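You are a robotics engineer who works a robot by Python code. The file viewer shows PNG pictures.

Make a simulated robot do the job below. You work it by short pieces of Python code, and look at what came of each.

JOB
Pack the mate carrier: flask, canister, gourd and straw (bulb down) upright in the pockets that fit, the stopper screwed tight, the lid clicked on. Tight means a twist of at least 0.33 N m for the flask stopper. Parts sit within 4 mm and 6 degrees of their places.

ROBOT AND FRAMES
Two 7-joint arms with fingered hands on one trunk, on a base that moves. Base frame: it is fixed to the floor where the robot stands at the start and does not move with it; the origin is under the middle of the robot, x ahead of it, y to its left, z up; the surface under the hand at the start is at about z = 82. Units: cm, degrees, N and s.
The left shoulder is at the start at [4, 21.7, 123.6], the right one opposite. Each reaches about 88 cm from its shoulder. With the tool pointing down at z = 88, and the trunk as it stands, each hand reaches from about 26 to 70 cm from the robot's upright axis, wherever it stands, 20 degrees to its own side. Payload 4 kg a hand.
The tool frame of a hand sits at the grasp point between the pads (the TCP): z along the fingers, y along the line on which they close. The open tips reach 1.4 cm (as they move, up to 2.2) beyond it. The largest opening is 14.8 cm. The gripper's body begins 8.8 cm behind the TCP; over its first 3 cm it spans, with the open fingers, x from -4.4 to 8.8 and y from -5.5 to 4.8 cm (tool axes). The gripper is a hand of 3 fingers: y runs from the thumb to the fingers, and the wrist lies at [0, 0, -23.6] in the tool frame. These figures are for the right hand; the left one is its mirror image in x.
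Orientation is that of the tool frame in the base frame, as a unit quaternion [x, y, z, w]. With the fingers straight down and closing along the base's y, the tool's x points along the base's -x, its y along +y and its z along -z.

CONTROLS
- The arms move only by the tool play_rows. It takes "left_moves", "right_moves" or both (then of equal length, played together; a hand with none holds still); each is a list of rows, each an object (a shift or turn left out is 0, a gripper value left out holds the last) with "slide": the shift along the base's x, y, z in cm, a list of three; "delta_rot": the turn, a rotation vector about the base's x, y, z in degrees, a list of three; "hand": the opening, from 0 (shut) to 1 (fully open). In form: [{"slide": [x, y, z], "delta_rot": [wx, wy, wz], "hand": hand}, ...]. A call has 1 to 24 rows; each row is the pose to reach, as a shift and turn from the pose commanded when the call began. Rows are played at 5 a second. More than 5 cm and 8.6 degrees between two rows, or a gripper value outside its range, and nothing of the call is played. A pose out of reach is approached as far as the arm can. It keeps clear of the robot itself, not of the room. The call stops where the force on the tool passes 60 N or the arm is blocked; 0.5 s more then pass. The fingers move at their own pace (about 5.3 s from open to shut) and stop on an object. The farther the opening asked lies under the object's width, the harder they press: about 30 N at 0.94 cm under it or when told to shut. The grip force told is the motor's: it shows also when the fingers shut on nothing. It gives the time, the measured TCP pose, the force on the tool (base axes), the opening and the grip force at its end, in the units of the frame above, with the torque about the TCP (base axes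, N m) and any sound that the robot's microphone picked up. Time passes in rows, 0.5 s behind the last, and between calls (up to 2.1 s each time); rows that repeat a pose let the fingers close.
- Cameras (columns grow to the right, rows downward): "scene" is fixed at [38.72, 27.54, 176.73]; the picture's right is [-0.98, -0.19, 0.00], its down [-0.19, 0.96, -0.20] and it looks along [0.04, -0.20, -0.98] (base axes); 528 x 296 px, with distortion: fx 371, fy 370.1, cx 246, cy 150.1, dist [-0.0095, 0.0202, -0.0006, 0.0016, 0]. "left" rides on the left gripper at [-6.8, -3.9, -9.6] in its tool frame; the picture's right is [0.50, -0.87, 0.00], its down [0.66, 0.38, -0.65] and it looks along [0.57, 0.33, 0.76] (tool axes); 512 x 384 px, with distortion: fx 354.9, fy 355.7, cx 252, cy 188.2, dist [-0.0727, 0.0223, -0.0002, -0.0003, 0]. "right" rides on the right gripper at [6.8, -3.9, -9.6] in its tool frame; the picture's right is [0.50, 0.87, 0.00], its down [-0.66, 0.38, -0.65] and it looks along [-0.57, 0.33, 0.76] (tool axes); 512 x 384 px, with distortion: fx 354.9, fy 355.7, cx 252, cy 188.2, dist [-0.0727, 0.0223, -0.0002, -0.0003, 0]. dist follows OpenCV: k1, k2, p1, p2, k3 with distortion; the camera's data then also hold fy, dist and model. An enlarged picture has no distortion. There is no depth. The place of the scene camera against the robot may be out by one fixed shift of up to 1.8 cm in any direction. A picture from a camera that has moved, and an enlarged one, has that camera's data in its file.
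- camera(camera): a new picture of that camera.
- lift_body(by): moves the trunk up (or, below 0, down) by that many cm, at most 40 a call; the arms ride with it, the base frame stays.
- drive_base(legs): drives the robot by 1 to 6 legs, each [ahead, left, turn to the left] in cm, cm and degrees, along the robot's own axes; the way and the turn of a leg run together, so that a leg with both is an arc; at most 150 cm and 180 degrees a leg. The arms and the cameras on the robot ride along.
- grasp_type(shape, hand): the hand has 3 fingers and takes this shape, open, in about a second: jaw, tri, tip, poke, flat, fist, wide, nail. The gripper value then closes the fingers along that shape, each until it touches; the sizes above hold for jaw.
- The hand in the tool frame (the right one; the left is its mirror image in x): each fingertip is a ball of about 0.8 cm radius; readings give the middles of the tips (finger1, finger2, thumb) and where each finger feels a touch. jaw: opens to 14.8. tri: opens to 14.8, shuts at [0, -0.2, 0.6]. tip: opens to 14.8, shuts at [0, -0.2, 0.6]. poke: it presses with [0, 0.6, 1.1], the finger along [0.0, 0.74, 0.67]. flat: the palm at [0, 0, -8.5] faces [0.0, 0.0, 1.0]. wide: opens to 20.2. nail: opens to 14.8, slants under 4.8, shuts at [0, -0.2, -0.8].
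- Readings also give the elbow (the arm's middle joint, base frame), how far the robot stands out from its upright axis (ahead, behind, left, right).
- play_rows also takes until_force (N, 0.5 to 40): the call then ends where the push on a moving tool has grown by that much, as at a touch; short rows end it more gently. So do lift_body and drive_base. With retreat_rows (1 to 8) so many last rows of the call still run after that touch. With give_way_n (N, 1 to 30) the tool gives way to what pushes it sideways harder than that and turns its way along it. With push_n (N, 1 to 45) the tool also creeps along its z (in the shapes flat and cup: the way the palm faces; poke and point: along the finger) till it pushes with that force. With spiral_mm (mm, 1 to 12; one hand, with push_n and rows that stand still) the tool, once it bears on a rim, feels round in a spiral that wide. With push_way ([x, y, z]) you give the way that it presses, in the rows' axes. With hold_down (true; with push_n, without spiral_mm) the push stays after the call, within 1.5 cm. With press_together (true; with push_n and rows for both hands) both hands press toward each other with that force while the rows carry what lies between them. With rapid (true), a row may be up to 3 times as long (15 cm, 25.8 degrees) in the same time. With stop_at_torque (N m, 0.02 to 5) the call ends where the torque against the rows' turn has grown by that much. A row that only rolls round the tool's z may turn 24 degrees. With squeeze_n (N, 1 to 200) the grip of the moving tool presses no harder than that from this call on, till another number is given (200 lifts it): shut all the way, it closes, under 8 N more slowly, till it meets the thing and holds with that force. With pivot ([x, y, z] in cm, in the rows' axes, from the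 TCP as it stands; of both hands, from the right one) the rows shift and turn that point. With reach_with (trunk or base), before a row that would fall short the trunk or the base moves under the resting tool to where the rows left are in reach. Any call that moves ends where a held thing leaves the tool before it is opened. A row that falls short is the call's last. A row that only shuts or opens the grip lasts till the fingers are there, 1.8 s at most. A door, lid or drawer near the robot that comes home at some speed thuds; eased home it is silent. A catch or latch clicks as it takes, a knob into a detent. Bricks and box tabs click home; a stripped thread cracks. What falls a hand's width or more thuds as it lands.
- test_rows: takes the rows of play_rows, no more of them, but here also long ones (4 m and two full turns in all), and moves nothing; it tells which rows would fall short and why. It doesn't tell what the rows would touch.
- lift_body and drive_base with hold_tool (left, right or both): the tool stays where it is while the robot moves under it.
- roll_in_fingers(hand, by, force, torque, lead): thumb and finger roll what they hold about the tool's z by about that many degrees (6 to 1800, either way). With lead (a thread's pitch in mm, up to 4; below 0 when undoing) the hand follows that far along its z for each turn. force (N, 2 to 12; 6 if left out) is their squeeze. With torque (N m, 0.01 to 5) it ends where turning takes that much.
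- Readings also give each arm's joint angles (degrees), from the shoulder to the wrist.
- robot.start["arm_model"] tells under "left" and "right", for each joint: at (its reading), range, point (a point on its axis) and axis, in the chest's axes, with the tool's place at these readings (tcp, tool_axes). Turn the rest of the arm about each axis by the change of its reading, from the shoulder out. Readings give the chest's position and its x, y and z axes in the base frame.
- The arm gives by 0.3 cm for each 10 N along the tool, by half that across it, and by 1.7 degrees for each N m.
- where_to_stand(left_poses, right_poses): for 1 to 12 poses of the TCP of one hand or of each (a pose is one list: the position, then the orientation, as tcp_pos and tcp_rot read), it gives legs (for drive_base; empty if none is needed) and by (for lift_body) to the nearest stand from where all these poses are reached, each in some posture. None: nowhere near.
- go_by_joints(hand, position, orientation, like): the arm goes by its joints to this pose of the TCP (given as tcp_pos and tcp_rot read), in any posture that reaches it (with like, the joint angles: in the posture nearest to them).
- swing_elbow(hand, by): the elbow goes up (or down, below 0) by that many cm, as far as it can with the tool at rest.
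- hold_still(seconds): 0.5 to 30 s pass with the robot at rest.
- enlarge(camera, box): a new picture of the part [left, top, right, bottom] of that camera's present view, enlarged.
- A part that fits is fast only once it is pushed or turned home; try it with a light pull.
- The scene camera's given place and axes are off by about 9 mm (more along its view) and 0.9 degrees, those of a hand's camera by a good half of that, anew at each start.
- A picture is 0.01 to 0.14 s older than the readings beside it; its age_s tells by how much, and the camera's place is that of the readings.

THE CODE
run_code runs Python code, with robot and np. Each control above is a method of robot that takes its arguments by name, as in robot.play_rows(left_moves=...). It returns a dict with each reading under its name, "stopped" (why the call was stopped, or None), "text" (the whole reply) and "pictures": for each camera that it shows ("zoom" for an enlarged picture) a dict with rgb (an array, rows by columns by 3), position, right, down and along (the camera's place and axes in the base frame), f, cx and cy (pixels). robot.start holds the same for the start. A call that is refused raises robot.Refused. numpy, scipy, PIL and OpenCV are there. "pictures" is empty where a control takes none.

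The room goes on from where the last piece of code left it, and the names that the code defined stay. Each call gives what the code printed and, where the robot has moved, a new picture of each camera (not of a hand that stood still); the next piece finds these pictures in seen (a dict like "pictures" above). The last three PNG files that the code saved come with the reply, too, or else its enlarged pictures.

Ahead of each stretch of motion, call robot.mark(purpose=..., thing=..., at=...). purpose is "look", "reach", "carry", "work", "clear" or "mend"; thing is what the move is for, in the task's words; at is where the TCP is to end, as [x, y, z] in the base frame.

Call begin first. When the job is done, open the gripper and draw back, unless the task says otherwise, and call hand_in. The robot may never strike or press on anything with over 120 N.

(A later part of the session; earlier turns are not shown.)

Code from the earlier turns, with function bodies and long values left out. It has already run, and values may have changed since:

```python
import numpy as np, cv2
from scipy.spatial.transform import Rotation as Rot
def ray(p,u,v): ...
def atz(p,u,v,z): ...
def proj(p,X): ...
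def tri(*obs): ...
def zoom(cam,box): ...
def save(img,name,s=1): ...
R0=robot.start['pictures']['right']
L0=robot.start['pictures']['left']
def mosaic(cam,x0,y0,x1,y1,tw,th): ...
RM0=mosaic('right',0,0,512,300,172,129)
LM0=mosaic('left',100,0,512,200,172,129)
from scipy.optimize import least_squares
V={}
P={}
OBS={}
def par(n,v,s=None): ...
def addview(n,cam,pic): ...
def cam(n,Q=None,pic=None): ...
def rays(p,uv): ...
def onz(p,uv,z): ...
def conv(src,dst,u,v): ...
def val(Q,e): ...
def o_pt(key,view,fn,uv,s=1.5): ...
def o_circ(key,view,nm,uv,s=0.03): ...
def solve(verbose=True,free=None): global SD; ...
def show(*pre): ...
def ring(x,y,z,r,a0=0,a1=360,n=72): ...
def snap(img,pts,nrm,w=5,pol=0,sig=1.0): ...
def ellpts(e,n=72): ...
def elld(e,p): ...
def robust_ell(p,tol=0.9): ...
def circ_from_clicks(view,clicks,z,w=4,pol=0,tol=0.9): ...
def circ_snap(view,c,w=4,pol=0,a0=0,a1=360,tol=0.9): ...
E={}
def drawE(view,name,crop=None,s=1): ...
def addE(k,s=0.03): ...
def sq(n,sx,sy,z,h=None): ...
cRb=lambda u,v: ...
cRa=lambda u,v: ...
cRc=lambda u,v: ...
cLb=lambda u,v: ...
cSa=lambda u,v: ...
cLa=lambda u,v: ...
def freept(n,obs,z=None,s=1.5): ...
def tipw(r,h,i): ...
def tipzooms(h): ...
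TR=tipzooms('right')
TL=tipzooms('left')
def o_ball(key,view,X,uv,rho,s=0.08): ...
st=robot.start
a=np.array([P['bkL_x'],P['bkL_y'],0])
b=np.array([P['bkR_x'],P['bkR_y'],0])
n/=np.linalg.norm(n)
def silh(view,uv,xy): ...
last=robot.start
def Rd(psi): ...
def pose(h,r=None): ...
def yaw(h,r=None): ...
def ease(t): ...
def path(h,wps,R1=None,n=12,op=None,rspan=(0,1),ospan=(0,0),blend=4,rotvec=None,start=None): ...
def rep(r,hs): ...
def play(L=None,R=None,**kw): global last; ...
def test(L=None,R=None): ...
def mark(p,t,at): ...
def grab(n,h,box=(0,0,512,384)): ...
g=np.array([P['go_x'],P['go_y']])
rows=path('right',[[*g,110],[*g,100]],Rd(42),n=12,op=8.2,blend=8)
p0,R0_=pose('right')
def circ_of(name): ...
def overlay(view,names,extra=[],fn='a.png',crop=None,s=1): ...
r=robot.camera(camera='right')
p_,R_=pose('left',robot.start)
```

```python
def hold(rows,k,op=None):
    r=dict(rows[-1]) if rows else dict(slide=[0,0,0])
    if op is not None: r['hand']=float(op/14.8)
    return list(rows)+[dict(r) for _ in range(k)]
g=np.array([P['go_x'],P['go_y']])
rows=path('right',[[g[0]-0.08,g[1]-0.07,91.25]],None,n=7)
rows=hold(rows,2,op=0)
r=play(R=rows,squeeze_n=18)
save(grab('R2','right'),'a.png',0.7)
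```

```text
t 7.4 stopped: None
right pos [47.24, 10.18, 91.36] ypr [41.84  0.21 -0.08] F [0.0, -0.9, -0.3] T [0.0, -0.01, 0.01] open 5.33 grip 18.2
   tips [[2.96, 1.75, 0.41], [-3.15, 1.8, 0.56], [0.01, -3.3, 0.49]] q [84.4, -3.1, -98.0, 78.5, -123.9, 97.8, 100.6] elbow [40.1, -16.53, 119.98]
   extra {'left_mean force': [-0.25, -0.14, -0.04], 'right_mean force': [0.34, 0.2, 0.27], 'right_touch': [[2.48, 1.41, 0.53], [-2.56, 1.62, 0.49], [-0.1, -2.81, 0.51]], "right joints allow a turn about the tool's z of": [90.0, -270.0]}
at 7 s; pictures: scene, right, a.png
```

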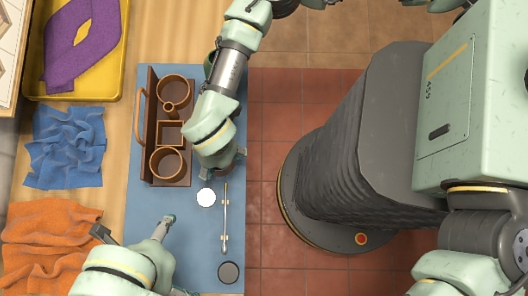

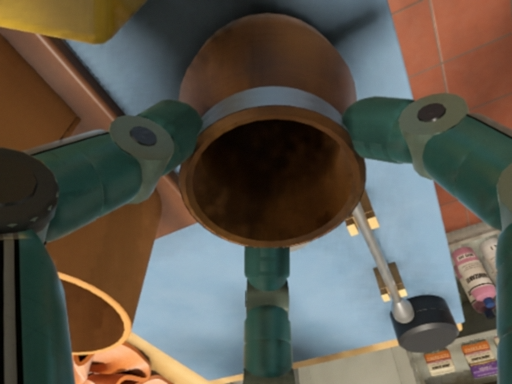

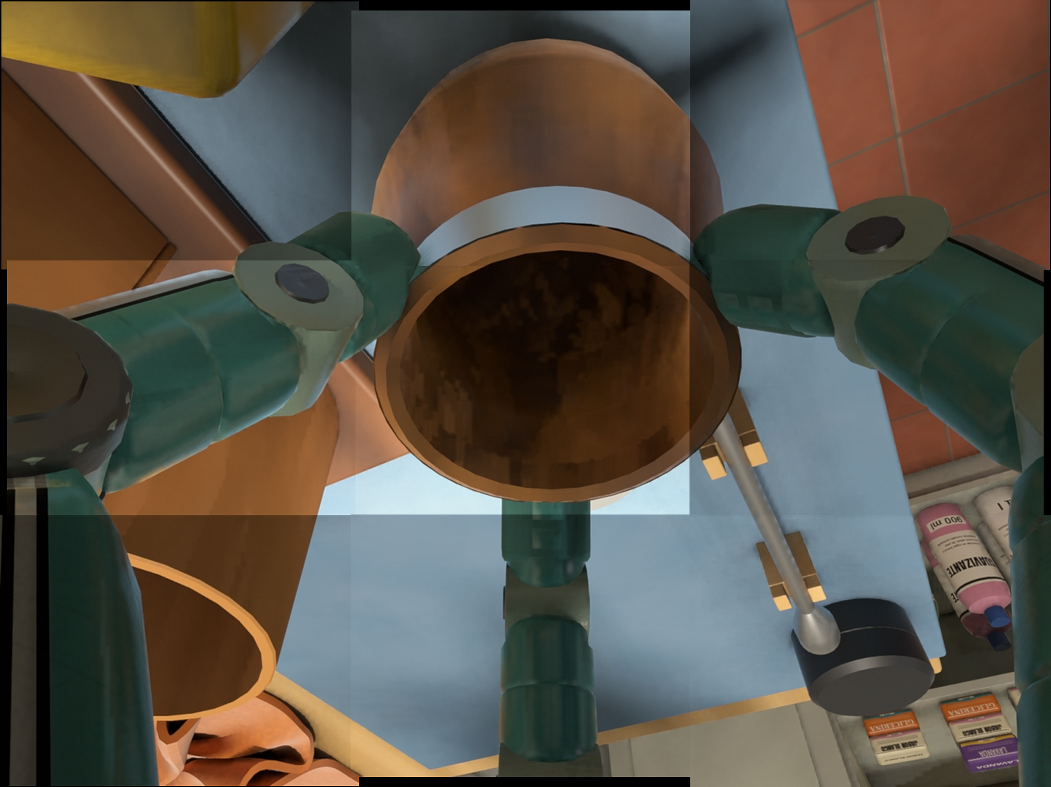

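```python
def circum(t):
    t=np.array(t)[:,:2]; s=np.linalg.solve(np.c_[2*t,np.ones(3)],(t**2).sum(1)); return s[:2],np.sqrt(s[2]+s[0]**2+s[1]**2)
def heldc(h,r=None):
    r=r or last; c,rr=circum(r[h+'_fingertips']); p,R=pose(h,r); return p+R.apply([c[0],c[1],0.5])
print(circum(last['right_fingertips']),heldc('right'))
p_,R_=pose('right'); print('mount',R_.inv().apply(V['R2']['pic']['position']-p_))
hc=heldc('right'); par('go2_x',hc[0],0.08);par('go2_y',hc[1],0.08)
s_=1/0.7
E[('R2','go_o')]=circ_from_clicks('R2',np.array([(374,368),(741,360),(558,224),(560,501)])*s_,P['go_z'],4,0)
o_circ('go_o','R2',('go2_x','go2_y','go_z','go_ro'),E[('R2','go_o')])
E[('R2','st_t')]=circ_from_clicks('R2',np.array([(814,693),(932,678),(880,664),(865,715)])*s_,P['st_z'],4,0); addE(('R2','st_t'),0.05)
for n,uv in dict(r1f=(714,467),r1n=(755,454),r2f=(783,603),r2n=(816,593)).items(): freept(n,{'R2':np.array(uv)*s_},'rest_z',2)
freept('m2',{'R2':np.array((945,656))*s_},'mat_z',2);freept('m3',{'R2':np.array((428,776))*s_},'mat_z',3)
solve(); show('right_','pF','pG','pT','pS','can','fl_','go','lid','st_','mat','pl_','rest','straw','back')
c=cam('R2')
for nm,uv in (('DIP',(302,283)),('PIP',(15,378))):
    o,d=rays(c,np.array(uv)*s_); o=R_.inv().apply(o-p_); d=R_.inv().apply(d[0]); print(nm,o+d*(0.95-o[0])/d[0])
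Z=zoom('scene',[160,100,290,190]); save(Z,'b.png',2)
overlay('R2',['go_o','pF_o','pF_i','st_t'],s=0.7)
```

```text
(array([-0.11,  0.16]), np.float64(3.4577336888669357)) [47.21 10.37 90.86]
mount [ 6.64 -3.69 -9.76]
cost 88.2 worst [(4.2, ('R0', 'lid_t')), (3.8, ('S0', 'go_i')), (2.9, ('R2', 'm3')), (2.6, ('R0', 'pG_o')), (2.5, ('R0', 'pF_o')), (2.5, ('L0', 'st_t')), (2.4, ('R1', 'pF_i')), (2.3, ('R1', 'pF_o'))]
right_tx=-0.66±0.05  right_rx=-0.37±0.09  right_ty=-0.42±0.11  right_ry=-0.00±0.12  right_tz=0.93±0.13  right_rz=-0.04±0.14
pF_x=58.86±0.05  pF_y=13.87±0.08  pF_z=92.25±0.17  pF_ro=3.84±0.01  pF_ri=3.53±0.01
pG_x=62.27±0.08  pG_y=-5.29±0.08  pG_z=88.49±0.18  pG_ro=4.23±0.01  pG_ri=3.93±0.01
pT_x=61.21±0.07  pT_y=0.69±0.08  pT_z=92.77±0.17  pT_ro=1.29±0.01  pT_ri=0.98±0.01
pS_x=60.20±0.07  pS_y=6.22±0.08  pS_z=89.45±0.18  pS_h=3.22±0.02  pS_a=10.55±0.30
can_x=50.42±0.06  can_y=0.84±0.06  can_z=93.46±0.17  can_ro=2.03±0.01  can_ri=1.78±0.01  can_zs=92.05±0.18  can_h=2.67±0.02  can_a=-30.50±0.51
fl_x=50.56±0.07  fl_y=-8.77±0.06  fl_z=103.27±0.16  fl_ro=2.09±0.01  fl_ri=1.78±0.01
go_x=47.26±0.05  go_y=10.35±0.05  go_z=91.50±0.17  go_ro=3.00±0.01  go_ri=2.56±0.01  go2_x=47.21±0.05  go2_y=10.43±0.06
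lid_x=48.94±0.05  lid_y=19.56±0.07  lid_z=84.86±0.18  lid_rt=2.29±0.01
st_x=40.10±0.08  st_y=35.93±0.09  st_z=86.23±0.18  st_rt=2.31±0.01
mat_z=83.23±0.19
pl_z=84.69±0.20
rest_z=85.72±0.18
straw_z=85.71±0.19
back_z=93.20±0.21
DIP [ 0.95 -4.1  -1.82]
PIP [ 0.95 -5.81 -4.56]
at 7 s; pictures: b.png, a.png
```

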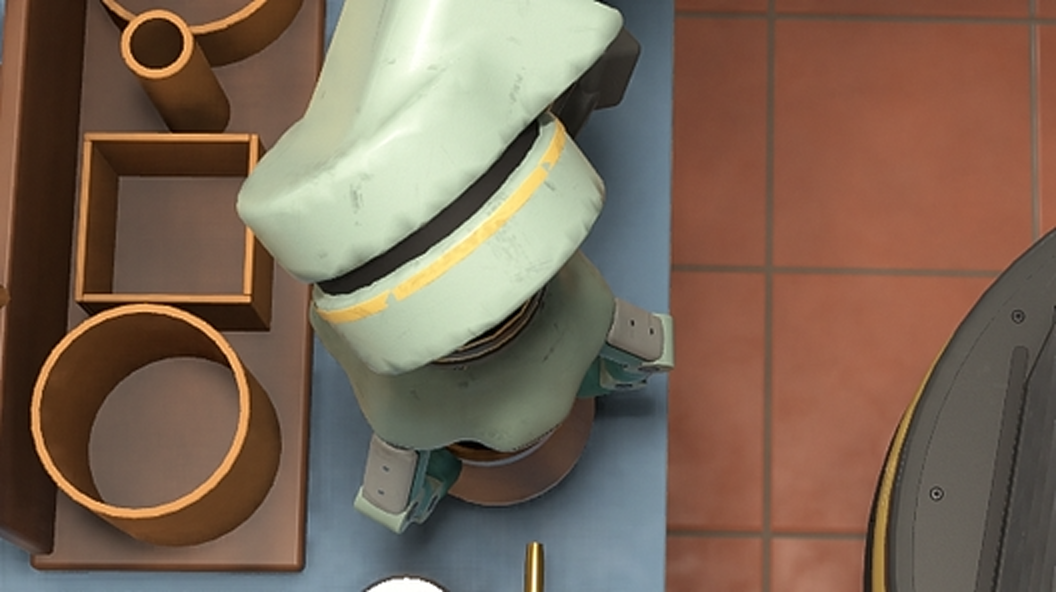

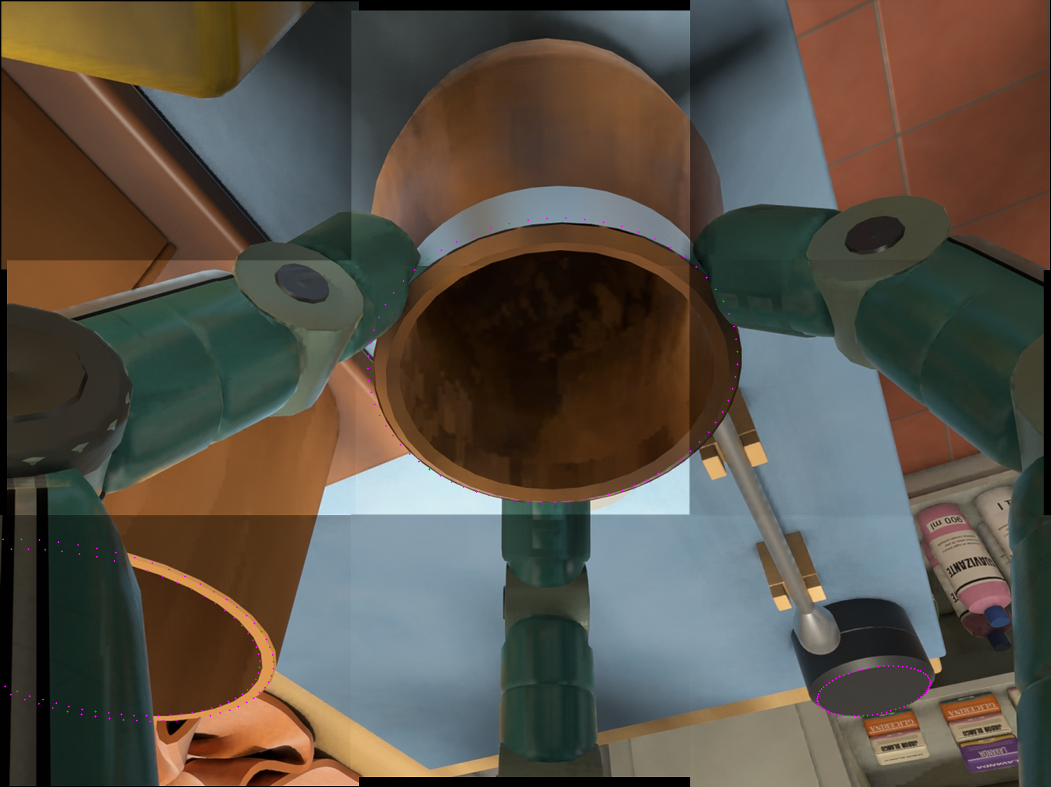

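```python
p_,R_=pose('right'); off=np.array([P['go2_x'],P['go2_y']])-p_[:2]
t=np.array([P['pG_x'],P['pG_y']])-off
mark('carry','gourd',[*t,92.8])
rows=path('right',[[*p_[:2],104.8],[*t,104.8],[*t,97.4]],None,n=18,blend=3.5)
r=play(R=rows)
grab('R3','right'); print(heldc('right'))
hc=heldc('right')
overlay('R3',['pG_o','pG_i','pT_o','pT_i','pF_o','pF_i'],[ring(hc[0],hc[1],last['right_tcp_pos'][2]+0.14,P['go_ro'])])
```

```text
t 11.4 stopped: None
right pos [62.37, -5.32, 97.27] ypr [41.94  0.   -0.  ] F [0.1, 0.4, -0.4] T [-0.01, 0.01, -0.02] open 5.23 grip 18.0
   tips [[2.78, 1.73, 0.49], [-3.21, 1.78, 0.64], [0.0, -2.97, 0.47]] q [91.2, 7.8, -98.5, 55.0, -115.5, 100.7, 63.8] elbow [40.46, -23.48, 123.93]
   extra {'right_touch': [[2.47, 1.52, 0.5], [-2.77, 1.59, 0.48], [-0.1, -2.5, 0.52]], "right joints allow a turn about the tool's z of": [120.0, -230.0]}
[62.31 -4.92 96.77]
at 11 s; pictures: scene, right, a.png
```

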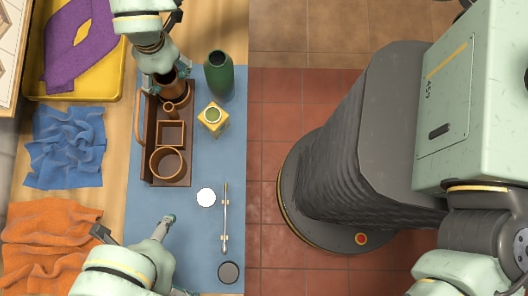

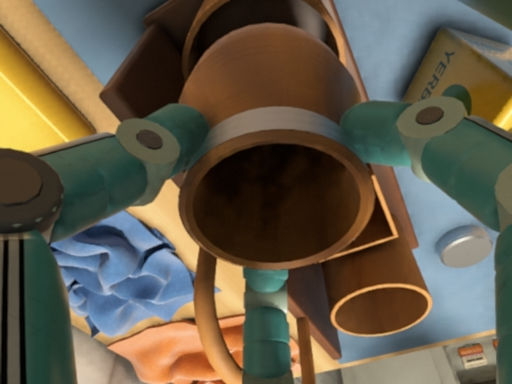

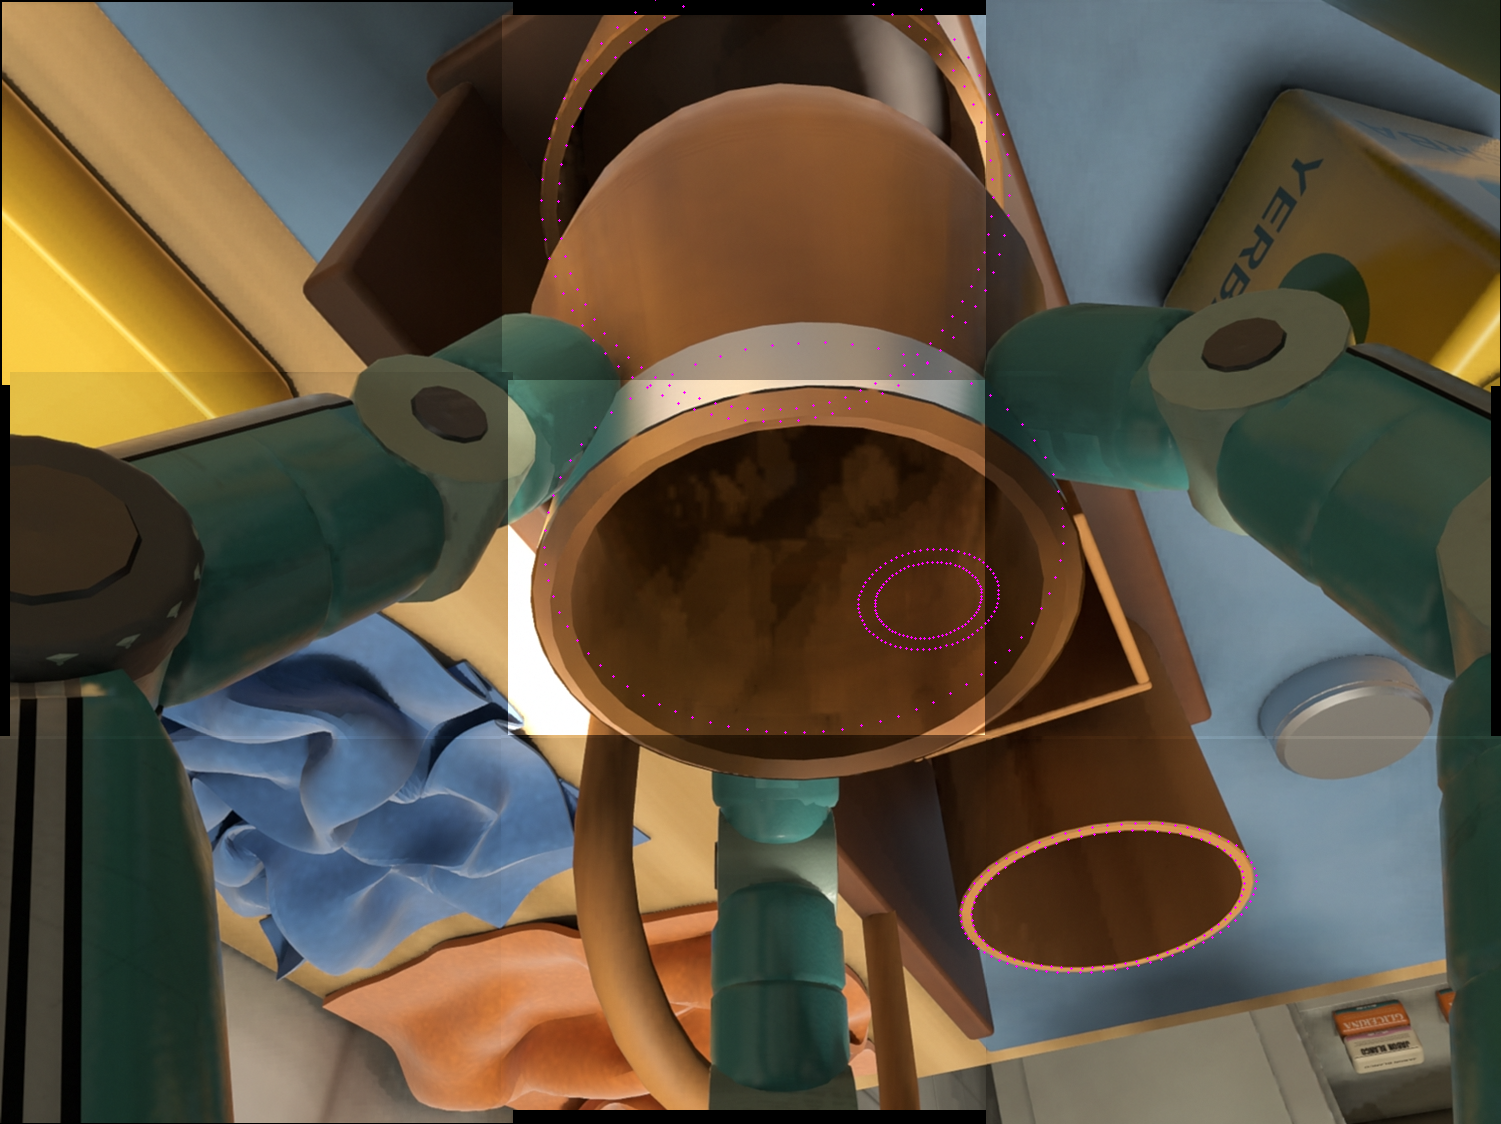

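```python
for k in ('pF_o','pF_i'): E[('R3',k)]=circ_snap('R3',circ_of(k),5,-1 if k[-1]=='o' else 1); addE(('R3',k),0.05)
q=circ_snap('R3',circ_of('pG_i'),5,1,170,340,1.5); E[('R3','pG_i')]=q; addE(('R3','pG_i')); print(len(q))
o_pt('pS-11','R3',sq('pS',-1,1,'pS_z'),(1152,686),2)
freept('bkL',{'R3':(983,1035)},'back_z',5)
solve(); show('right_','pF','pG','pT','pS','can','fl_','mat','pl_')
def polysnap(img,clicks,w=5,pol=0,step=8):
    from scipy.interpolate import splprep,splev
    c=np.array(clicks,float); tck,_=splprep(c.T,s=0,k=min(3,len(c)-1)); L=np.linalg.norm(np.diff(c,axis=0),axis=1).sum()
    u=np.linspace(0,1,max(4,int(L/step))); a=np.array(splev(u,tck)).T; t=np.array(splev(u,tck,der=1)).T; n=np.stack([t[:,1],-t[:,0]],1); n/=np.linalg.norm(n,axis=1)[:,None]
    return snap(img,a,n,w,pol)[0]
def ringres(c,uv,top,ax,h,r):
    o,d=rays(c,uv); C=top-ax*h; X=o+d*(((C-o)@ax)/(d@ax))[:,None]; return np.linalg.norm(X-C,axis=1)-r
def axis(a,b): v=np.array([np.tan(np.radians(a)),np.tan(np.radians(b)),1]); return v/np.linalg.norm(v)
c1,c2,c3=cam('R1'),cam('R2'),cam('R3')
rim3=polysnap(c3['rgb'],[(532,600),(575,478),(680,409),(810,385),(950,408),(1050,480),(1083,570),(1050,672),(940,752),(800,779),(660,762),(565,698),(532,605)])
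band3=polysnap(c3['rgb'],[(640,370),(715,335),(805,322),(890,333),(965,361)]); bel3=polysnap(c3['rgb'],[(575,222),(632,146),(700,101),(780,83),(870,99),(940,146),(990,200)])
band2=polysnap(c2['rgb'],np.array([(430,235),(490,198),(558,186),(625,198),(680,230)])/0.7); bel2=polysnap(c2['rgb'],np.array([(375,195),(397,125),(460,63),(548,39),(635,63),(700,130),(720,190)])/0.7)
bel1=np.vstack([polysnap(c1['rgb'],[(590,170),(586,120),(598,60),(620,22)]),polysnap(c1['rgb'],[(895,22),(920,65),(931,120),(927,165)])])
def f(x):
    hb,rb,hn,rn=x[:4]; top=x[4:7]; ax=axis(*x[7:9]); up=np.array([0,0,1.]); t1=np.array([P['go_x'],P['go_y'],P['go_z']]); t2=x[9:12]; a2=axis(*x[12:14])
    return np.concatenate([ringres(c1,bel1,t1,up,hb,rb),ringres(c2,bel2,t2,a2,hb,rb),ringres(c2,band2,t2,a2,hn,rn),ringres(c2,E[('R2','go_o')],t2,a2,0,P['go_ro']),
      ringres(c3,bel3,top,ax,hb,rb),ringres(c3,band3,top,ax,hn,rn),ringres(c3,rim3,top,ax,0,P['go_ro']),x[12:14]*0.05])
s=least_squares(f,[4.5,3.75,.7,3,62.3,-5,97.5,0,0,47.2,10.4,91.5,0,0],loss='soft_l1',f_scale=0.03); print(s.x,np.std(s.fun))
top=s.x[4:7];ax=axis(*s.x[7:9]); print('belly',top-ax*s.x[0],'bottom',top-ax*8.27)
Z=zoom('scene',[130,55,218,105]); cz=cam('S0',pic=Z); im=Z['rgb'].copy()
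def ring3(C,ax,r,n=72):
    u=np.cross(ax,[0,1,0]);u/=np.linalg.norm(u);v=np.cross(ax,u);a=np.linspace(0,2*np.pi,n,endpoint=False); return C+r*(np.outer(np.cos(a),u)+np.outer(np.sin(a),v))
def drawon(c,L,fn,s=2,crop=None):
    im=cv2.resize(c['rgb'].astype(np.uint8),None,fx=s,fy=s,interpolation=cv2.INTER_CUBIC)
    for X in L:
        for u,v in proj(c,X): cv2.circle(im,(int(round((u+.5)*s-.5)),int(round((v+.5)*s-.5))),1,(255,0,255),-1)
    if crop: im=im[crop[1]:crop[3],crop[0]:crop[2]]
    save(im,fn)
L=[ring3(top,ax,3),ring3(top-ax*s.x[0],ax,s.x[1])]
drawon(cz,L,'b.png'); overlay('R3',['pG_i'],L,s=0.7)
```

```text
36
cost 95.9 worst [(4.2, ('R0', 'lid_t')), (3.8, ('S0', 'go_i')), (2.9, ('R2', 'm3')), (2.6, ('R0', 'pG_o')), (2.5, ('R3', 'pF_o')), (2.5, ('R1', 'pF_i')), (2.5, ('L0', 'st_t')), (2.4, ('R0', 'pF_o'))]
right_tx=-0.66±0.05  right_rx=-0.38±0.08  right_ty=-0.41±0.11  right_ry=0.05±0.10  right_tz=0.92±0.13  right_rz=-0.08±0.11
pF_x=58.86±0.05  pF_y=13.90±0.06  pF_z=92.25±0.16  pF_ro=3.84±0.01  pF_ri=3.53±0.01
pG_x=62.28±0.06  pG_y=-5.26±0.07  pG_z=88.51±0.17  pG_ro=4.22±0.01  pG_ri=3.93±0.01
pT_x=61.22±0.05  pT_y=0.72±0.06  pT_z=92.77±0.17  pT_ro=1.29±0.01  pT_ri=0.98±0.01
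pS_x=60.22±0.06  pS_y=6.25±0.06  pS_z=89.41±0.17  pS_h=3.22±0.02  pS_a=10.57±0.27
can_x=50.43±0.05  can_y=0.86±0.05  can_z=93.46±0.16  can_ro=2.04±0.01  can_ri=1.78±0.01  can_zs=92.05±0.18  can_h=2.67±0.02  can_a=-30.42±0.50
fl_x=50.58±0.06  fl_y=-8.76±0.05  fl_z=103.28±0.16  fl_ro=2.09±0.01  fl_ri=1.78±0.01
mat_z=83.24±0.18
pl_z=84.66±0.19
[ 5.69  3.82  1.27  2.94 62.3  -5.01 98.33 -0.57  0.77 47.21 10.43 91.5   0.17  0.07] 0.04581410089893928
belly [62.35 -5.09 92.64] bottom [62.38 -5.12 90.06]
at 11 s; pictures: b.png, a.png
```

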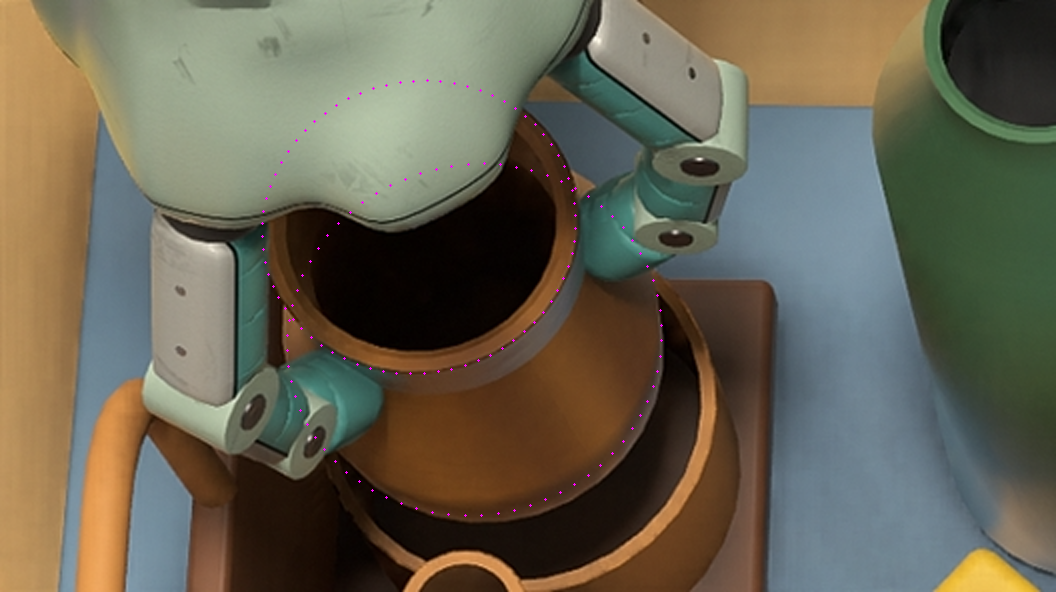

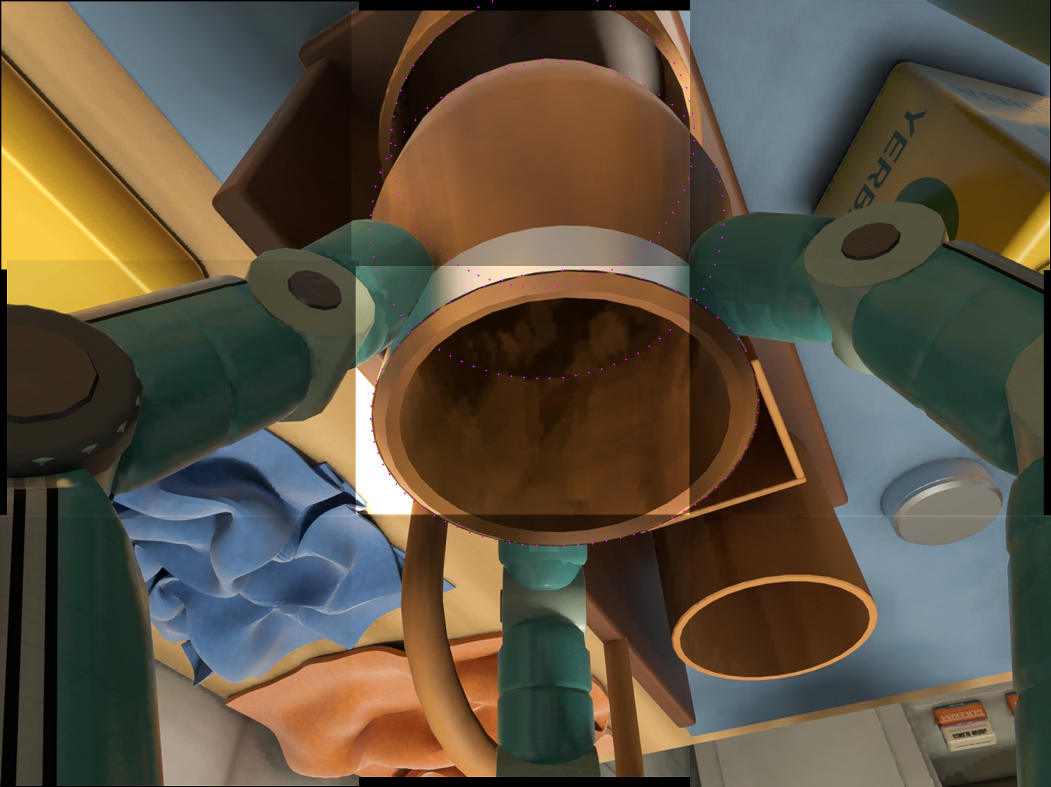

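```python
rows=[dict(slide=[-0.06,-0.18,-z]) for z in (0.5,1.5,2.5,3.5,4.3,4.8,5.1,5.3,5.5,5.7,5.9)]
r=play(R=rows,until_force=4)
```

```text
t 15.1 stopped: stopped in row 11 (right hand): the force on the tool changed by as much as was asked; the commanded pose now lies on the row's line, as far along as the tool got
right pos [62.21, -5.7, 91.68] ypr [41.94  0.04  0.11] F [0.6, 0.8, 0.6] T [0.04, 0.0, -0.01] open 5.2 grip 18.4
   tips [[2.82, 1.75, 0.5], [-3.09, 1.94, 0.63], [0.0, -2.97, 0.47]] q [85.6, 7.4, -98.8, 53.1, -116.7, 95.4, 65.2] elbow [40.42, -23.47, 120.19]
   extra {'right_touch': [[2.32, 1.47, 0.48], [-2.7, 1.58, 0.57], [-0.07, -2.46, 0.46]], "right joints allow a turn about the tool's z of": [110.0, -230.0], 'stopped in row 11 (right hand)': "the force on the tool changed by as much as was asked; the commanded pose now lies on the row's line, as far along as the tool got"}
at 15 s; pictures: scene, right
```

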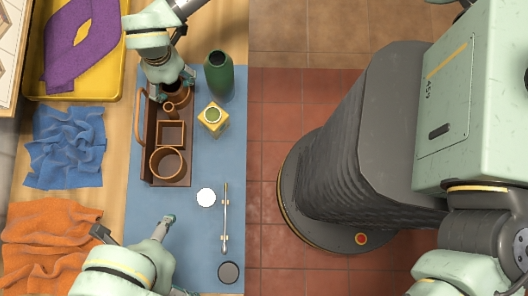

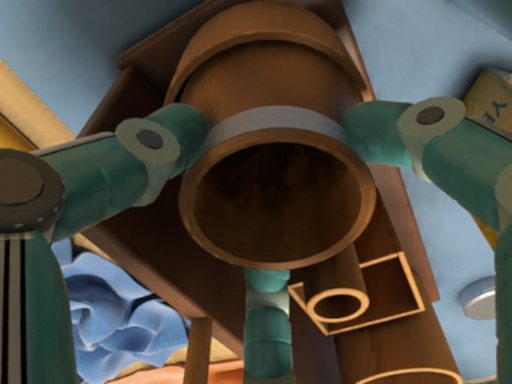

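```python
AM=robot.start['arm_model']
def fk(h,q,r=None):
    r=r or last; m=AM[h]; R=np.eye(3); t=np.zeros(3); pts=[]
    for i in range(7):
        p=np.array(m['point'][i]);a=np.array(m['axis'][i]); pts.append(R@p+t)
        Ri=cv2.Rodrigues(a/np.linalg.norm(a)*np.radians(q[i]-m['at'][i]))[0]
        t=t+R@(p-Ri@p); R=R@Ri
    tcp=R@np.array(m['tcp'])+t; Rt=R@np.array(m['tool_axes']).T
    C=np.array(r['chest axes']).T; c=np.array(r['chest position'])
    return c+C@tcp,C@Rt,np.array([c+C@p for p in pts])
print(fk('right',last['right_joint angles'])[0],last['right_tcp_pos'])
def ik(h,p,R,q0,w=0.01):
    m=AM[h]; lo,hi=np.array(m['range']).T; Rm=R.as_matrix()
    def f(q):
        a,b,_=fk(h,q); return np.r_[a-p,Rot.from_matrix(b@Rm.T).as_rotvec()*30,(q-q0)*w]
    s=least_squares(f,np.clip(q0,lo+1,hi-1),bounds=(lo,hi)); return s.x,np.linalg.norm(s.fun[:6])
def Rside(phi,up=1,tilt=0):
    f=np.radians(phi);t=np.radians(tilt); z=np.array([np.cos(f)*np.cos(t),np.sin(f)*np.cos(t),-np.sin(t)]); x=up*np.array([np.cos(f)*np.sin(t),np.sin(f)*np.sin(t),np.cos(t)])
    return Rot.from_matrix(np.stack([x,np.cross(z,x),z],1))
p0,R0_=pose('right'); F=np.array([P['fl_x'],P['fl_y'],92.])
for up in (1,-1):
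  for phi in (30,50,70,90):
    R1=Rside(phi,up); pre=F+R1.apply([0,1.4,-8]); rv=(R1*R0_.inv()).as_rotvec(degrees=True)
    rows=[dict(slide=[0,0,6]),dict(slide=list(pre+[0,0,6]-p0),delta_rot=list(rv)),dict(slide=list(F+R1.apply([0,1.4,-.6])-p0),delta_rot=list(rv))]
    print(up,phi,rv,np.linalg.norm(rv).round()); print(robot.test_rows(right_moves=rows)['text'].split('right fingertips')[0])
```

```text
[61.77 -5.72 91.86] [62.21, -5.7, 91.68]
1 30 [-98.45 -71.6  121.  ] 172.0
right hand would fall short: row 2, 3 (row 2: joint 3, 5 at its end (1 is at the shoulder); short by 9.5 cm and 83.0 degrees; another posture of the arm reaches the last pose; with reach_with the robot looks for a place from which the rows are in reach)

1 50 [  85.68   88.8  -123.  ] 174.0
every row is in reach

1 70 [  64.28   95.39 -111.49] 160.0
every row is in reach

1 90 [ 43.97  98.87 -98.72] 146.0
right hand would fall short: row 2 (row 2: the arm is stretched; short by 11.0 cm and 107.0 degrees; another posture of the arm reaches the last pose; with reach_with the robot looks for a place from which the rows are in reach)

-1 30 [ 52.85 -72.96  -9.46] 91.0
right hand would fall short: row 2, 3 (row 2: joint 5 at its end (1 is at the shoulder); short by 9.7 cm and 43.0 degrees; another posture of the arm reaches the last pose; with reach_with the robot looks for a place from which the rows are in reach)

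-1 50 [ 64.66 -62.62   6.24] 90.0
every row is in reach

-1 70 [ 75.12 -50.82  21.92] 93.0
every row is in reach

-1 90 [ 84.12 -37.6   37.47] 99.0
every row is in reach
at 15 s; pictures: scene
```

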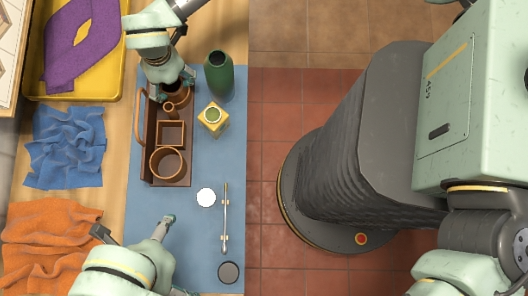

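```python
c=cam('R1'); p_,R_=pose('right',V['R1']['read']); o,d=rays(c,(279,343)); o=R_.inv().apply(o-p_); d=R_.inv().apply(d[0]); print('DIP@4.89',o+d*(0.95-o[0])/d[0])
def finger(r):
    tip=np.array([r,0.55]); ang=np.radians(np.interp(r,[0.8,3.3,4.9,8.2],[28,19,15,-10])); dip=tip+2.45*np.array([np.sin(ang),-np.cos(ang)]); b=np.array([4,-8.8]); v=dip-b; D=min(np.linalg.norm(v),7.84); u=v/np.linalg.norm(v)
    a=(4.62**2-3.23**2+D*D)/(2*D); pip=b+a*u+np.sqrt(max(0,4.62**2-a*a))*np.array([u[1],-u[0]]); return tip,dip,pip,b
def handsph(h,op):
    tip,dip,pip,b=finger(op/2+0.8); S=[]; m=1 if h=='right' else -1
    for nm,al in (('f1',30),('f2',150),('th',270)):
        e=np.array([m*np.cos(np.radians(al)),np.sin(np.radians(al))])
        for A,B,ra,rb in ((tip,dip,.9,1.1),(dip,pip,1.1,1.35),(pip,b,1.35,1.2)):
            for t in np.linspace(0,1,5): q=A+(B-A)*t; S.append((nm,*(e*q[0]),q[1],ra+(rb-ra)*t))
    for z in (-9.8,-12,-14,-16):
        for a in np.arange(0,6.28,.4): S.append(('body',3.8*np.cos(a),3.8*np.sin(a),z,1))
    S+=[('palm',0,0,-12,3.5),('cam',m*6.8,-3.9,-10.8,2.2),('wrist',0,0,-23.6,7.5)]
    return [s[0] for s in S],np.array([s[1:] for s in S],float)
def d_cyl(x,y,z0,z1,r):
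    def f(X):
        a=np.hypot(X[:,0]-x,X[:,1]-y)-r; b=np.maximum(X[:,2]-z1,z0-X[:,2]); return np.hypot(np.maximum(a,0),np.maximum(b,0))+np.minimum(np.maximum(a,b),0)
    return f
def d_box(c,hs,ang):
    R=Rot.from_euler('z',ang,degrees=True).inv()
    def f(X):
        q=np.abs(R.apply(X-np.array(c)))-hs; return np.linalg.norm(np.maximum(q,0),axis=1)+np.minimum(q.max(1),0)
    return f
def d_poly(pts,r):
    pts=np.array(pts,float); D=np.vstack([np.linspace(a,b,15) for a,b in zip(pts,pts[1:])])
    return lambda X: np.linalg.norm(X[:,None]-D[None],axis=2).min(1)-r
a=np.array([P['bkL_x'],P['bkL_y'],0]);b=np.array([P['bkR_x'],P['bkR_y'],0]);n=np.cross(a-b,[0,0,1]);n/=np.linalg.norm(n); HP=[]
for uv in [(584,608),(572,700),(585,738),(620,762),(700,780),(820,800),(850,787),(860,760),(853,675)]:
    o,d=rays(cam('R0'),uv);d=d[0];HP.append(o+d*((a-o)@n)/(d@n))
MZ=P['mat_z']
OB=dict(table=d_box([44.3+30*.983,-8.8+30*.182,MZ-2],[30,60,2],10.5),handle=d_poly(HP,0.52),wall=d_box([*((a+b)/2)[:2],88.2],[.4,14,5.05],10.1),
 flask=d_cyl(P['fl_x'],P['fl_y'],MZ,101.2,3.43),flneck=d_cyl(P['fl_x'],P['fl_y'],100,103.3,2.2),tube=d_cyl(P['pT_x'],P['pT_y'],MZ,P['pT_z'],1.3),
 pF=d_cyl(P['pF_x'],P['pF_y'],MZ,P['pF_z'],3.85),pG=d_cyl(P['pG_x'],P['pG_y'],MZ,P['pG_z'],4.25),pS=d_box([P['pS_x'],P['pS_y'],86.4],[3.22,3.22,3.05],10.5),
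 can=d_box([P['can_x'],P['can_y'],87.65],[2.8,2.8,4.4],P['can_a']),plate=d_box([60.6,4.3,83.9],[5.8,14.2,.8],10.3),tray=d_box([88,-15,85],[14,18,4],10))
def clear(h,rows,op0=None,skip=(),start=None,extra=None,lim=3):
    p0,R0_=start or pose(h); op=last[h+'_opening'] if op0 is None else op0; best={}; tgt=op; prev=dict(slide=[0,0,0],delta_rot=[0,0,0])
    for i,row in enumerate(rows):
        tgt=row.get('hand',tgt/14.8)*14.8
        Ra_=Rot.from_rotvec(prev.get('delta_rot',[0,0,0]),degrees=True);Rb_=Rot.from_rotvec(row.get('delta_rot',[0,0,0]),degrees=True)
        for t in (1/3,2/3,1):
            op+=np.clip(tgt-op,-.19,.19); p=p0+np.array(prev['slide'])*(1-t)+np.array(row['slide'])*t; R=Rot.from_rotvec((Rb_*Ra_.inv()).as_rotvec()*t)*Ra_*R0_
            nm,S=handsph(h,op)
            if extra is not None: nm=nm+['held']*len(extra); S=np.vstack([S,extra])
            X=p+R.apply(S[:,:3])
            for k,f in OB.items():
                if k in skip: continue
                d=f(X)-S[:,3]; j=d.argmin()
                if k not in best or d[j]<best[k][0]: best[k]=(round(float(d[j]),2),nm[j],i)
        prev=row
    print(h,{k:v for k,v in sorted(best.items(),key=lambda kv:kv[1]) if v[0]<lim})
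def setrot(rows,R0_,fn,span=(0,1)):
    n=len(rows)
    for i,row in enumerate(rows):
        tt=np.clip(((i+1)/n-span[0])/(span[1]-span[0]),0,1); row['delta_rot']=[float(v) for v in (fn(.75*tt+.25*ease(tt))*R0_.inv()).as_rotvec(degrees=True)]
    return rows
def steps(rows):
    p=np.array([[0,0,0]]+[r['slide'] for r in rows]); R=Rot.from_rotvec([[0,0,0]]+[r.get('delta_rot',[0,0,0]) for r in rows],degrees=True)
    print('max step',np.linalg.norm(np.diff(p,axis=0),axis=1).max().round(2),np.degrees((R[1:]*R[:-1].inv()).magnitude()).max().round(2))
def simq(h,rows,start=None,q=None,every=4):
    p0,R0_=start or pose(h); q=np.array(last[h+'_joint angles'],float) if q is None else q
    for i,row in enumerate(rows):
        q,e=ik(h,p0+row['slide'],Rot.from_rotvec(row.get('delta_rot',[0,0,0]),degrees=True)*R0_,q)
        if i%every==every-1 or i==len(rows)-1: print(i,q.round(),round(e,2),'elbow',fk(h,q)[2][3].round())
    return q
p0,R0_=pose('right'); R1=Rside(62,1); F=np.array([P['fl_x'],P['fl_y'],92.8]); pre=F+R1.apply([0,1.7,-9.5])
st_=(p0+[0,0,4],R0_)
rows=path('right',[[62.2,-9,102],[58,-22,102],pre],R1,n=24,op=12.5,ospan=(0.4,1),start=st_,blend=7)
rv=(R1*R0_.inv()).as_rotvec(); rows=setrot(rows,R0_,lambda t:Rot.from_rotvec(rv*t)*R0_,(0.05,1)); steps(rows); clear('right',rows,7,start=st_); simq('right',rows,st_)
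Rm=Rside(62,-1); rv2=(Rm*R0_.inv()).as_rotvec()
rows2=setrot([dict(r) for r in rows],R0_,lambda t:Rot.from_rotvec(rv2*t)*R0_*Rot.from_euler('z',-180*t,degrees=True),(0.0,1)); steps(rows2); clear('right',rows2,7,start=st_); simq('right',rows2,st_)
```

```text
DIP@4.89 [ 0.95 -5.4  -1.84]
max step 1.93 8.18
right {'handle': (0.34, 'f2', 1), 'flask': (0.97, 'f1', 0), 'flneck': (2.2, 'f1', 0), 'tube': (2.24, 'f2', 0), 'wall': (2.26, 'th', 0), 'table': (2.32, 'f2', 23)}
3 [  89.    6.  -96.   39. -108.  107.   57.] 0.01 elbow [ 41. -23. 123.]
7 [  88.    6.  -95.   15. -101.  127.   47.] 0.07 elbow [ 41. -23. 122.]
11 [ 83.  14. -94.   2. -98. 147.  43.] 0.27 elbow [ 40. -27. 119.]
15 [ 70.  21. -83.   2. -87. 148.  58.] 4.47 elbow [ 37. -32. 112.]
19 [ 56.  22. -69.   2. -72. 139.  78.] 9.26 elbow [ 34. -33. 105.]
23 [ 46.  21. -58.   2. -60. 129.  94.] 13.02 elbow [ 31. -32. 101.]
max step 1.93 10.1
right {'handle': (0.69, 'f2', 0), 'flask': (0.81, 'f1', 1), 'wall': (2.0, 'th', 0), 'flneck': (2.04, 'f1', 1), 'tube': (2.2, 'f2', 0), 'table': (2.26, 'f2', 22)}
3 [  89.   20.  -94.   71. -114.   86.   46.] 0.0 elbow [ 39. -31. 123.]
7 [  87.   36.  -89.   88. -111.   72.   18.] 0.0 elbow [ 35. -40. 122.]
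11 [ 78.  54. -82.  98. -99.  53. -25.] 0.01 elbow [ 28. -49. 119.]
15 [ 55.  64. -70. 106. -78.  31. -80.] 0.02 elbow [ 20. -53. 114.]
19 [  20.   57.  -39.  104.  -58.   32. -149.] 0.02 elbow [ 13. -51. 104.]
23 [   2.   32.   -3.  106.  -90.   59. -172.] 3.81 elbow [  8. -41.  93.]
at 15 s; pictures: none, as the robot has not moved
```

```python
R1=Rside(62,-1); F=np.array([P['fl_x'],P['fl_y'],94.2]); pre=F+R1.apply([0,1.7,-10.5])
rowsA=[dict(slide=[0,0,0],hand=6.9/14.8)]
rows=path('right',[[62.0,-5.9,99.5],[60,-19,101],pre],R1,n=20,op=12.5,ospan=(0.45,1),blend=7)
rv=(R1*R0_.inv()).as_rotvec(); rows=setrot(rows,R0_,lambda t:Rot.from_rotvec(rv*t)*R0_,(0.25,1)); rows=rowsA+rows
steps(rows); clear('right',rows,6.9); simq('right',rows); test(R=rows)
for r_ in rows[:9]: print(np.round(r_['slide'],2))
```

```text
max step 2.5 6.87
right {'flask': (0.49, 'f1', 6), 'handle': (0.55, 'f2', 4), 'tube': (0.76, 'f2', 0), 'wall': (1.09, 'th', 0), 'flneck': (1.35, 'f1', 6), 'pG': (1.73, 'f2', 0)}
3 [  87.    7.  -99.   52. -116.   97.   63.] 0.0 elbow [ 41. -23. 121.]
7 [  91.   22.  -93.   73. -116.   93.   69.] 0.01 elbow [ 39. -33. 124.]
11 [  77.   51.  -79.  100. -112.   68.   71.] 0.01 elbow [ 29. -48. 118.]
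15 [ 49.  66. -69. 116. -94.  25.  60.] 0.02 elbow [ 18. -54. 113.]
19 [  3.  52. -25. 109. -54.  36.  -8.] 0.01 elbow [  8. -50. 100.]
20 [  1.  48. -21. 105. -52.  43. -17.] 0.01 elbow [  7. -48.  98.]
every row is in reach
right fingertips at the last pose, as now bent (base frame): [[42.8, -15.9, 91.3], [42.7, -15.7, 97.3], [47.0, -18.1, 94.2]]
[0 0 0]
[-0.01 -0.01  0.24]
[-0.03 -0.03  0.94]
[-0.06 -0.11  2.04]
[-0.14 -0.39  3.47]
[-0.27 -1.01  5.11]
[-0.49 -2.22  6.69]
[-0.79 -4.06  7.87]
[-1.14 -6.31  8.5 ]
at 15 s; pictures: scene
```

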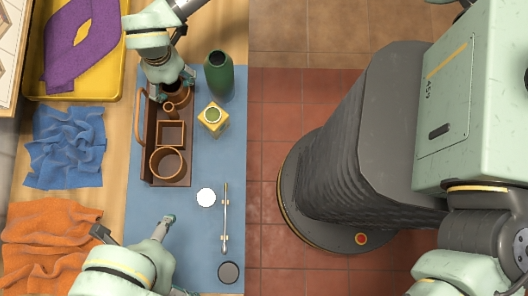

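```python
PHI=68
R1=Rside(PHI,-1); pre=F+R1.apply([0,1.7,-10.5])
rows=path('right',[[62.1,-5.9,100],[63.2,-18,101],[55,-22,98],pre],R1,n=22,op=12.5,ospan=(0.5,1),blend=5.5)
rv=(R1*R0_.inv()).as_rotvec(); rows=setrot(rows,R0_,lambda t:Rot.from_rotvec(rv*t)*R0_,(0.3,1)); rows=rowsA+rows
steps(rows); clear('right',rows,6.9); tt=robot.test_rows(right_moves=rows)['text']; print(tt)
assert tt.startswith('every')
mark('clear','gourd',pre)
r=play(R=rows)
S1=mosaic('scene',120,40,250,215,88,49); save(S1,'a.png')
```

```text
max step 2.56 6.78
right {'handle': (0.43, 'f2', 4), 'tube': (0.76, 'f2', 0), 'flask': (0.88, 'f1', 5), 'wall': (1.09, 'th', 0), 'pG': (1.73, 'f2', 0), 'flneck': (2.01, 'f1', 6)}
every row is in reach
right fingertips at the last pose, as now bent (base frame): [[43.6, -16.7, 91.3], [43.5, -16.5, 97.3], [48.0, -18.4, 94.2]]
t 21.8 stopped: None
right pos [44.91, -17.67, 94.34] ypr [ 90.   -21.97  89.71] F [-0.1, 0.2, -0.2] T [0.01, -0.01, -0.02] open 12.29 grip 0.1
   tips [[6.09, 3.45, 0.59], [-6.13, 3.43, 0.59], [0.03, -7.02, 0.63]] q [9.8, 52.4, -31.3, 99.4, -43.0, 49.1, -26.7] elbow [10.37, -49.81, 100.8]
   extra {"right joints allow a turn about the tool's z of": [270.0, -160.0]}
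at 22 s; pictures: scene, right, a.png
```

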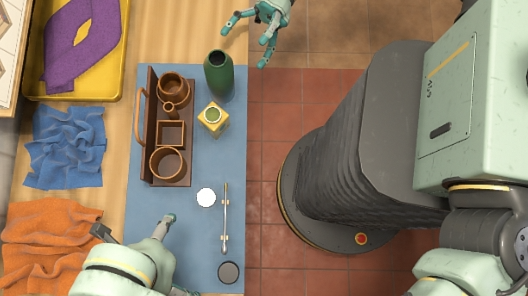

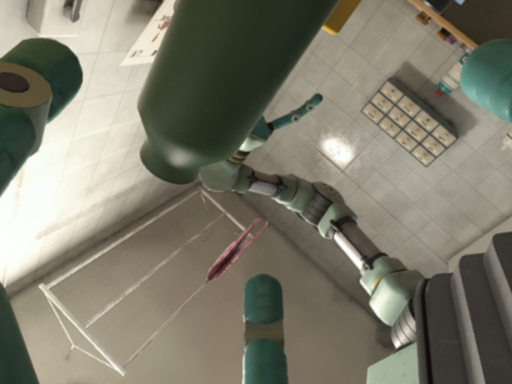

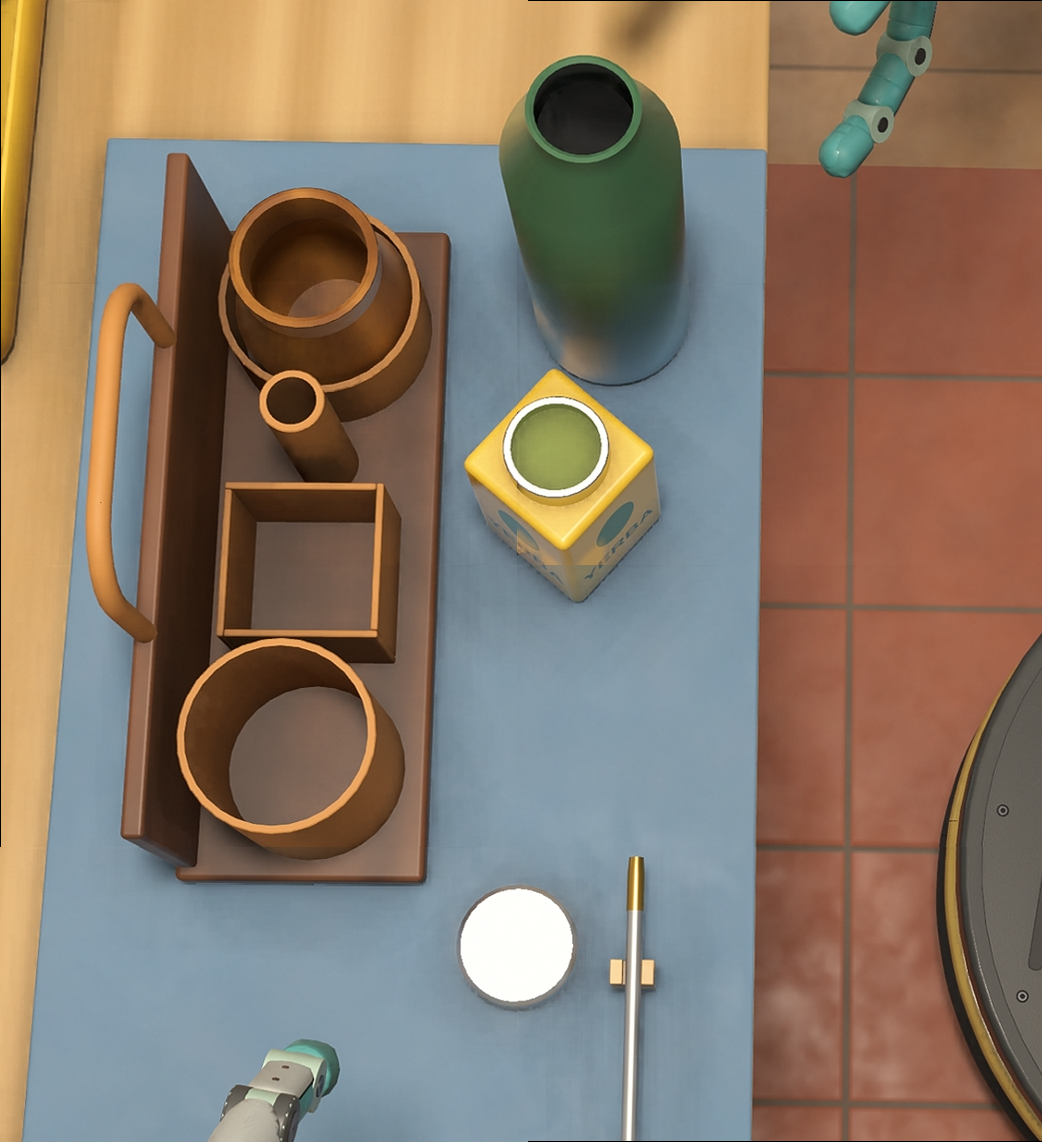

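```python
def fitc(X):
    X=X[:,:2]; s=np.linalg.lstsq(np.c_[2*X,np.ones(len(X))],(X**2).sum(1),rcond=None)[0]; return s[:2],np.sqrt(s[2]+s[0]**2+s[1]**2)
addview('S1','scene',S1)
q=circ_from_clicks('S1',[(229,258),(377,256),(303,188),(303,327)],92.9,3,0); print('gourd',fitc(onz(cam('S1'),q,P['go_z']+P['pl_z']-P['mat_z'])),P['pG_x'],P['pG_y'])
grab('R4','right'); save(V['R4']['pic'],'b.png',0.7)
OB['gourd']=d_cyl(P['pG_x'],P['pG_y'],85,92.9,3.1)
OB['straw']=d_poly([[P['stip_x'],P['stip_y'],85.6],[P['sneck_x'],P['sneck_y'],85.6]],0.33)
OB['rest1']=d_box([(P['r1f_x']+P['r1n_x'])/2,(P['r1f_y']+P['r1n_y'])/2,84.5],[.9,.52,1.25],9.6)
OB['rest2']=d_box([(P['r2f_x']+P['r2n_x'])/2,(P['r2f_y']+P['r2n_y'])/2,84.5],[.9,.52,1.25],9.6)
OB['stopper']=d_cyl(P['st_x'],P['st_y'],MZ,P['st_z'],2.6)
print(onz(cam('S0'),[(427,882),(451,234)],84.6))
l=np.array([P['lid_x'],P['lid_y']])
rows=path('left',[[*l,100],[*l,91]],Rd(-3),n=15,op=6.4,blend=9)
clear('left',rows); clear('left',path('left',[[*l,100],[*l,84.75]],Rd(-3),n=24,op=6.4,blend=9)); test(L=rows)
mark('reach','lid',[*l,84.8])
r=play(L=rows)
grab('L1','left'); overlay('L1',['lid_t','st_t'],[[P[n+'_x'],P[n+'_y'],P['rest_z']] for n in ('r1f','r1n','r2f','r2n')]+[[P['m2_x'],P['m2_y'],P['mat_z']]])
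```

```text
gourd (array([62.09, -5.27]), np.float64(3.0004138291593336)) 62.28063319087775 -5.255914832278936
[[ 53.15  17.72  84.6 ]
 [ 58.27 -10.63  84.6 ]]
left {}
left {'table': (0.06, 'f1', 23), 'straw': (0.25, 'f2', 23), 'rest1': (0.5, 'f2', 22), 'pF': (1.1, 'cam', 23), 'plate': (2.97, 'th', 23)}
every row is in reach
left fingertips at the last pose, as now bent (base frame): [[56.1, 23.4, 90.5], [41.9, 24.2, 90.5], [48.4, 11.5, 90.5]]
t 26.0 stopped: None
left pos [48.92, 19.79, 91.13] ypr [-2.86  0.11  0.23] F [0.0, -0.1, -0.7] T [0.0, 0.0, -0.01] open 6.31 grip 0.1
   tips [[-3.48, 1.97, 0.61], [3.31, 2.03, 0.62], [0.01, -4.02, 0.63]] q [88.6, 39.3, -104.4, 102.8, -121.3, 90.1, -55.2] elbow [33.8, 42.54, 122.18]
   extra {"left joints allow a turn about the tool's z of": [120.0, -260.0]}
at 26 s; pictures: scene, right, left, b.png, a.png
```

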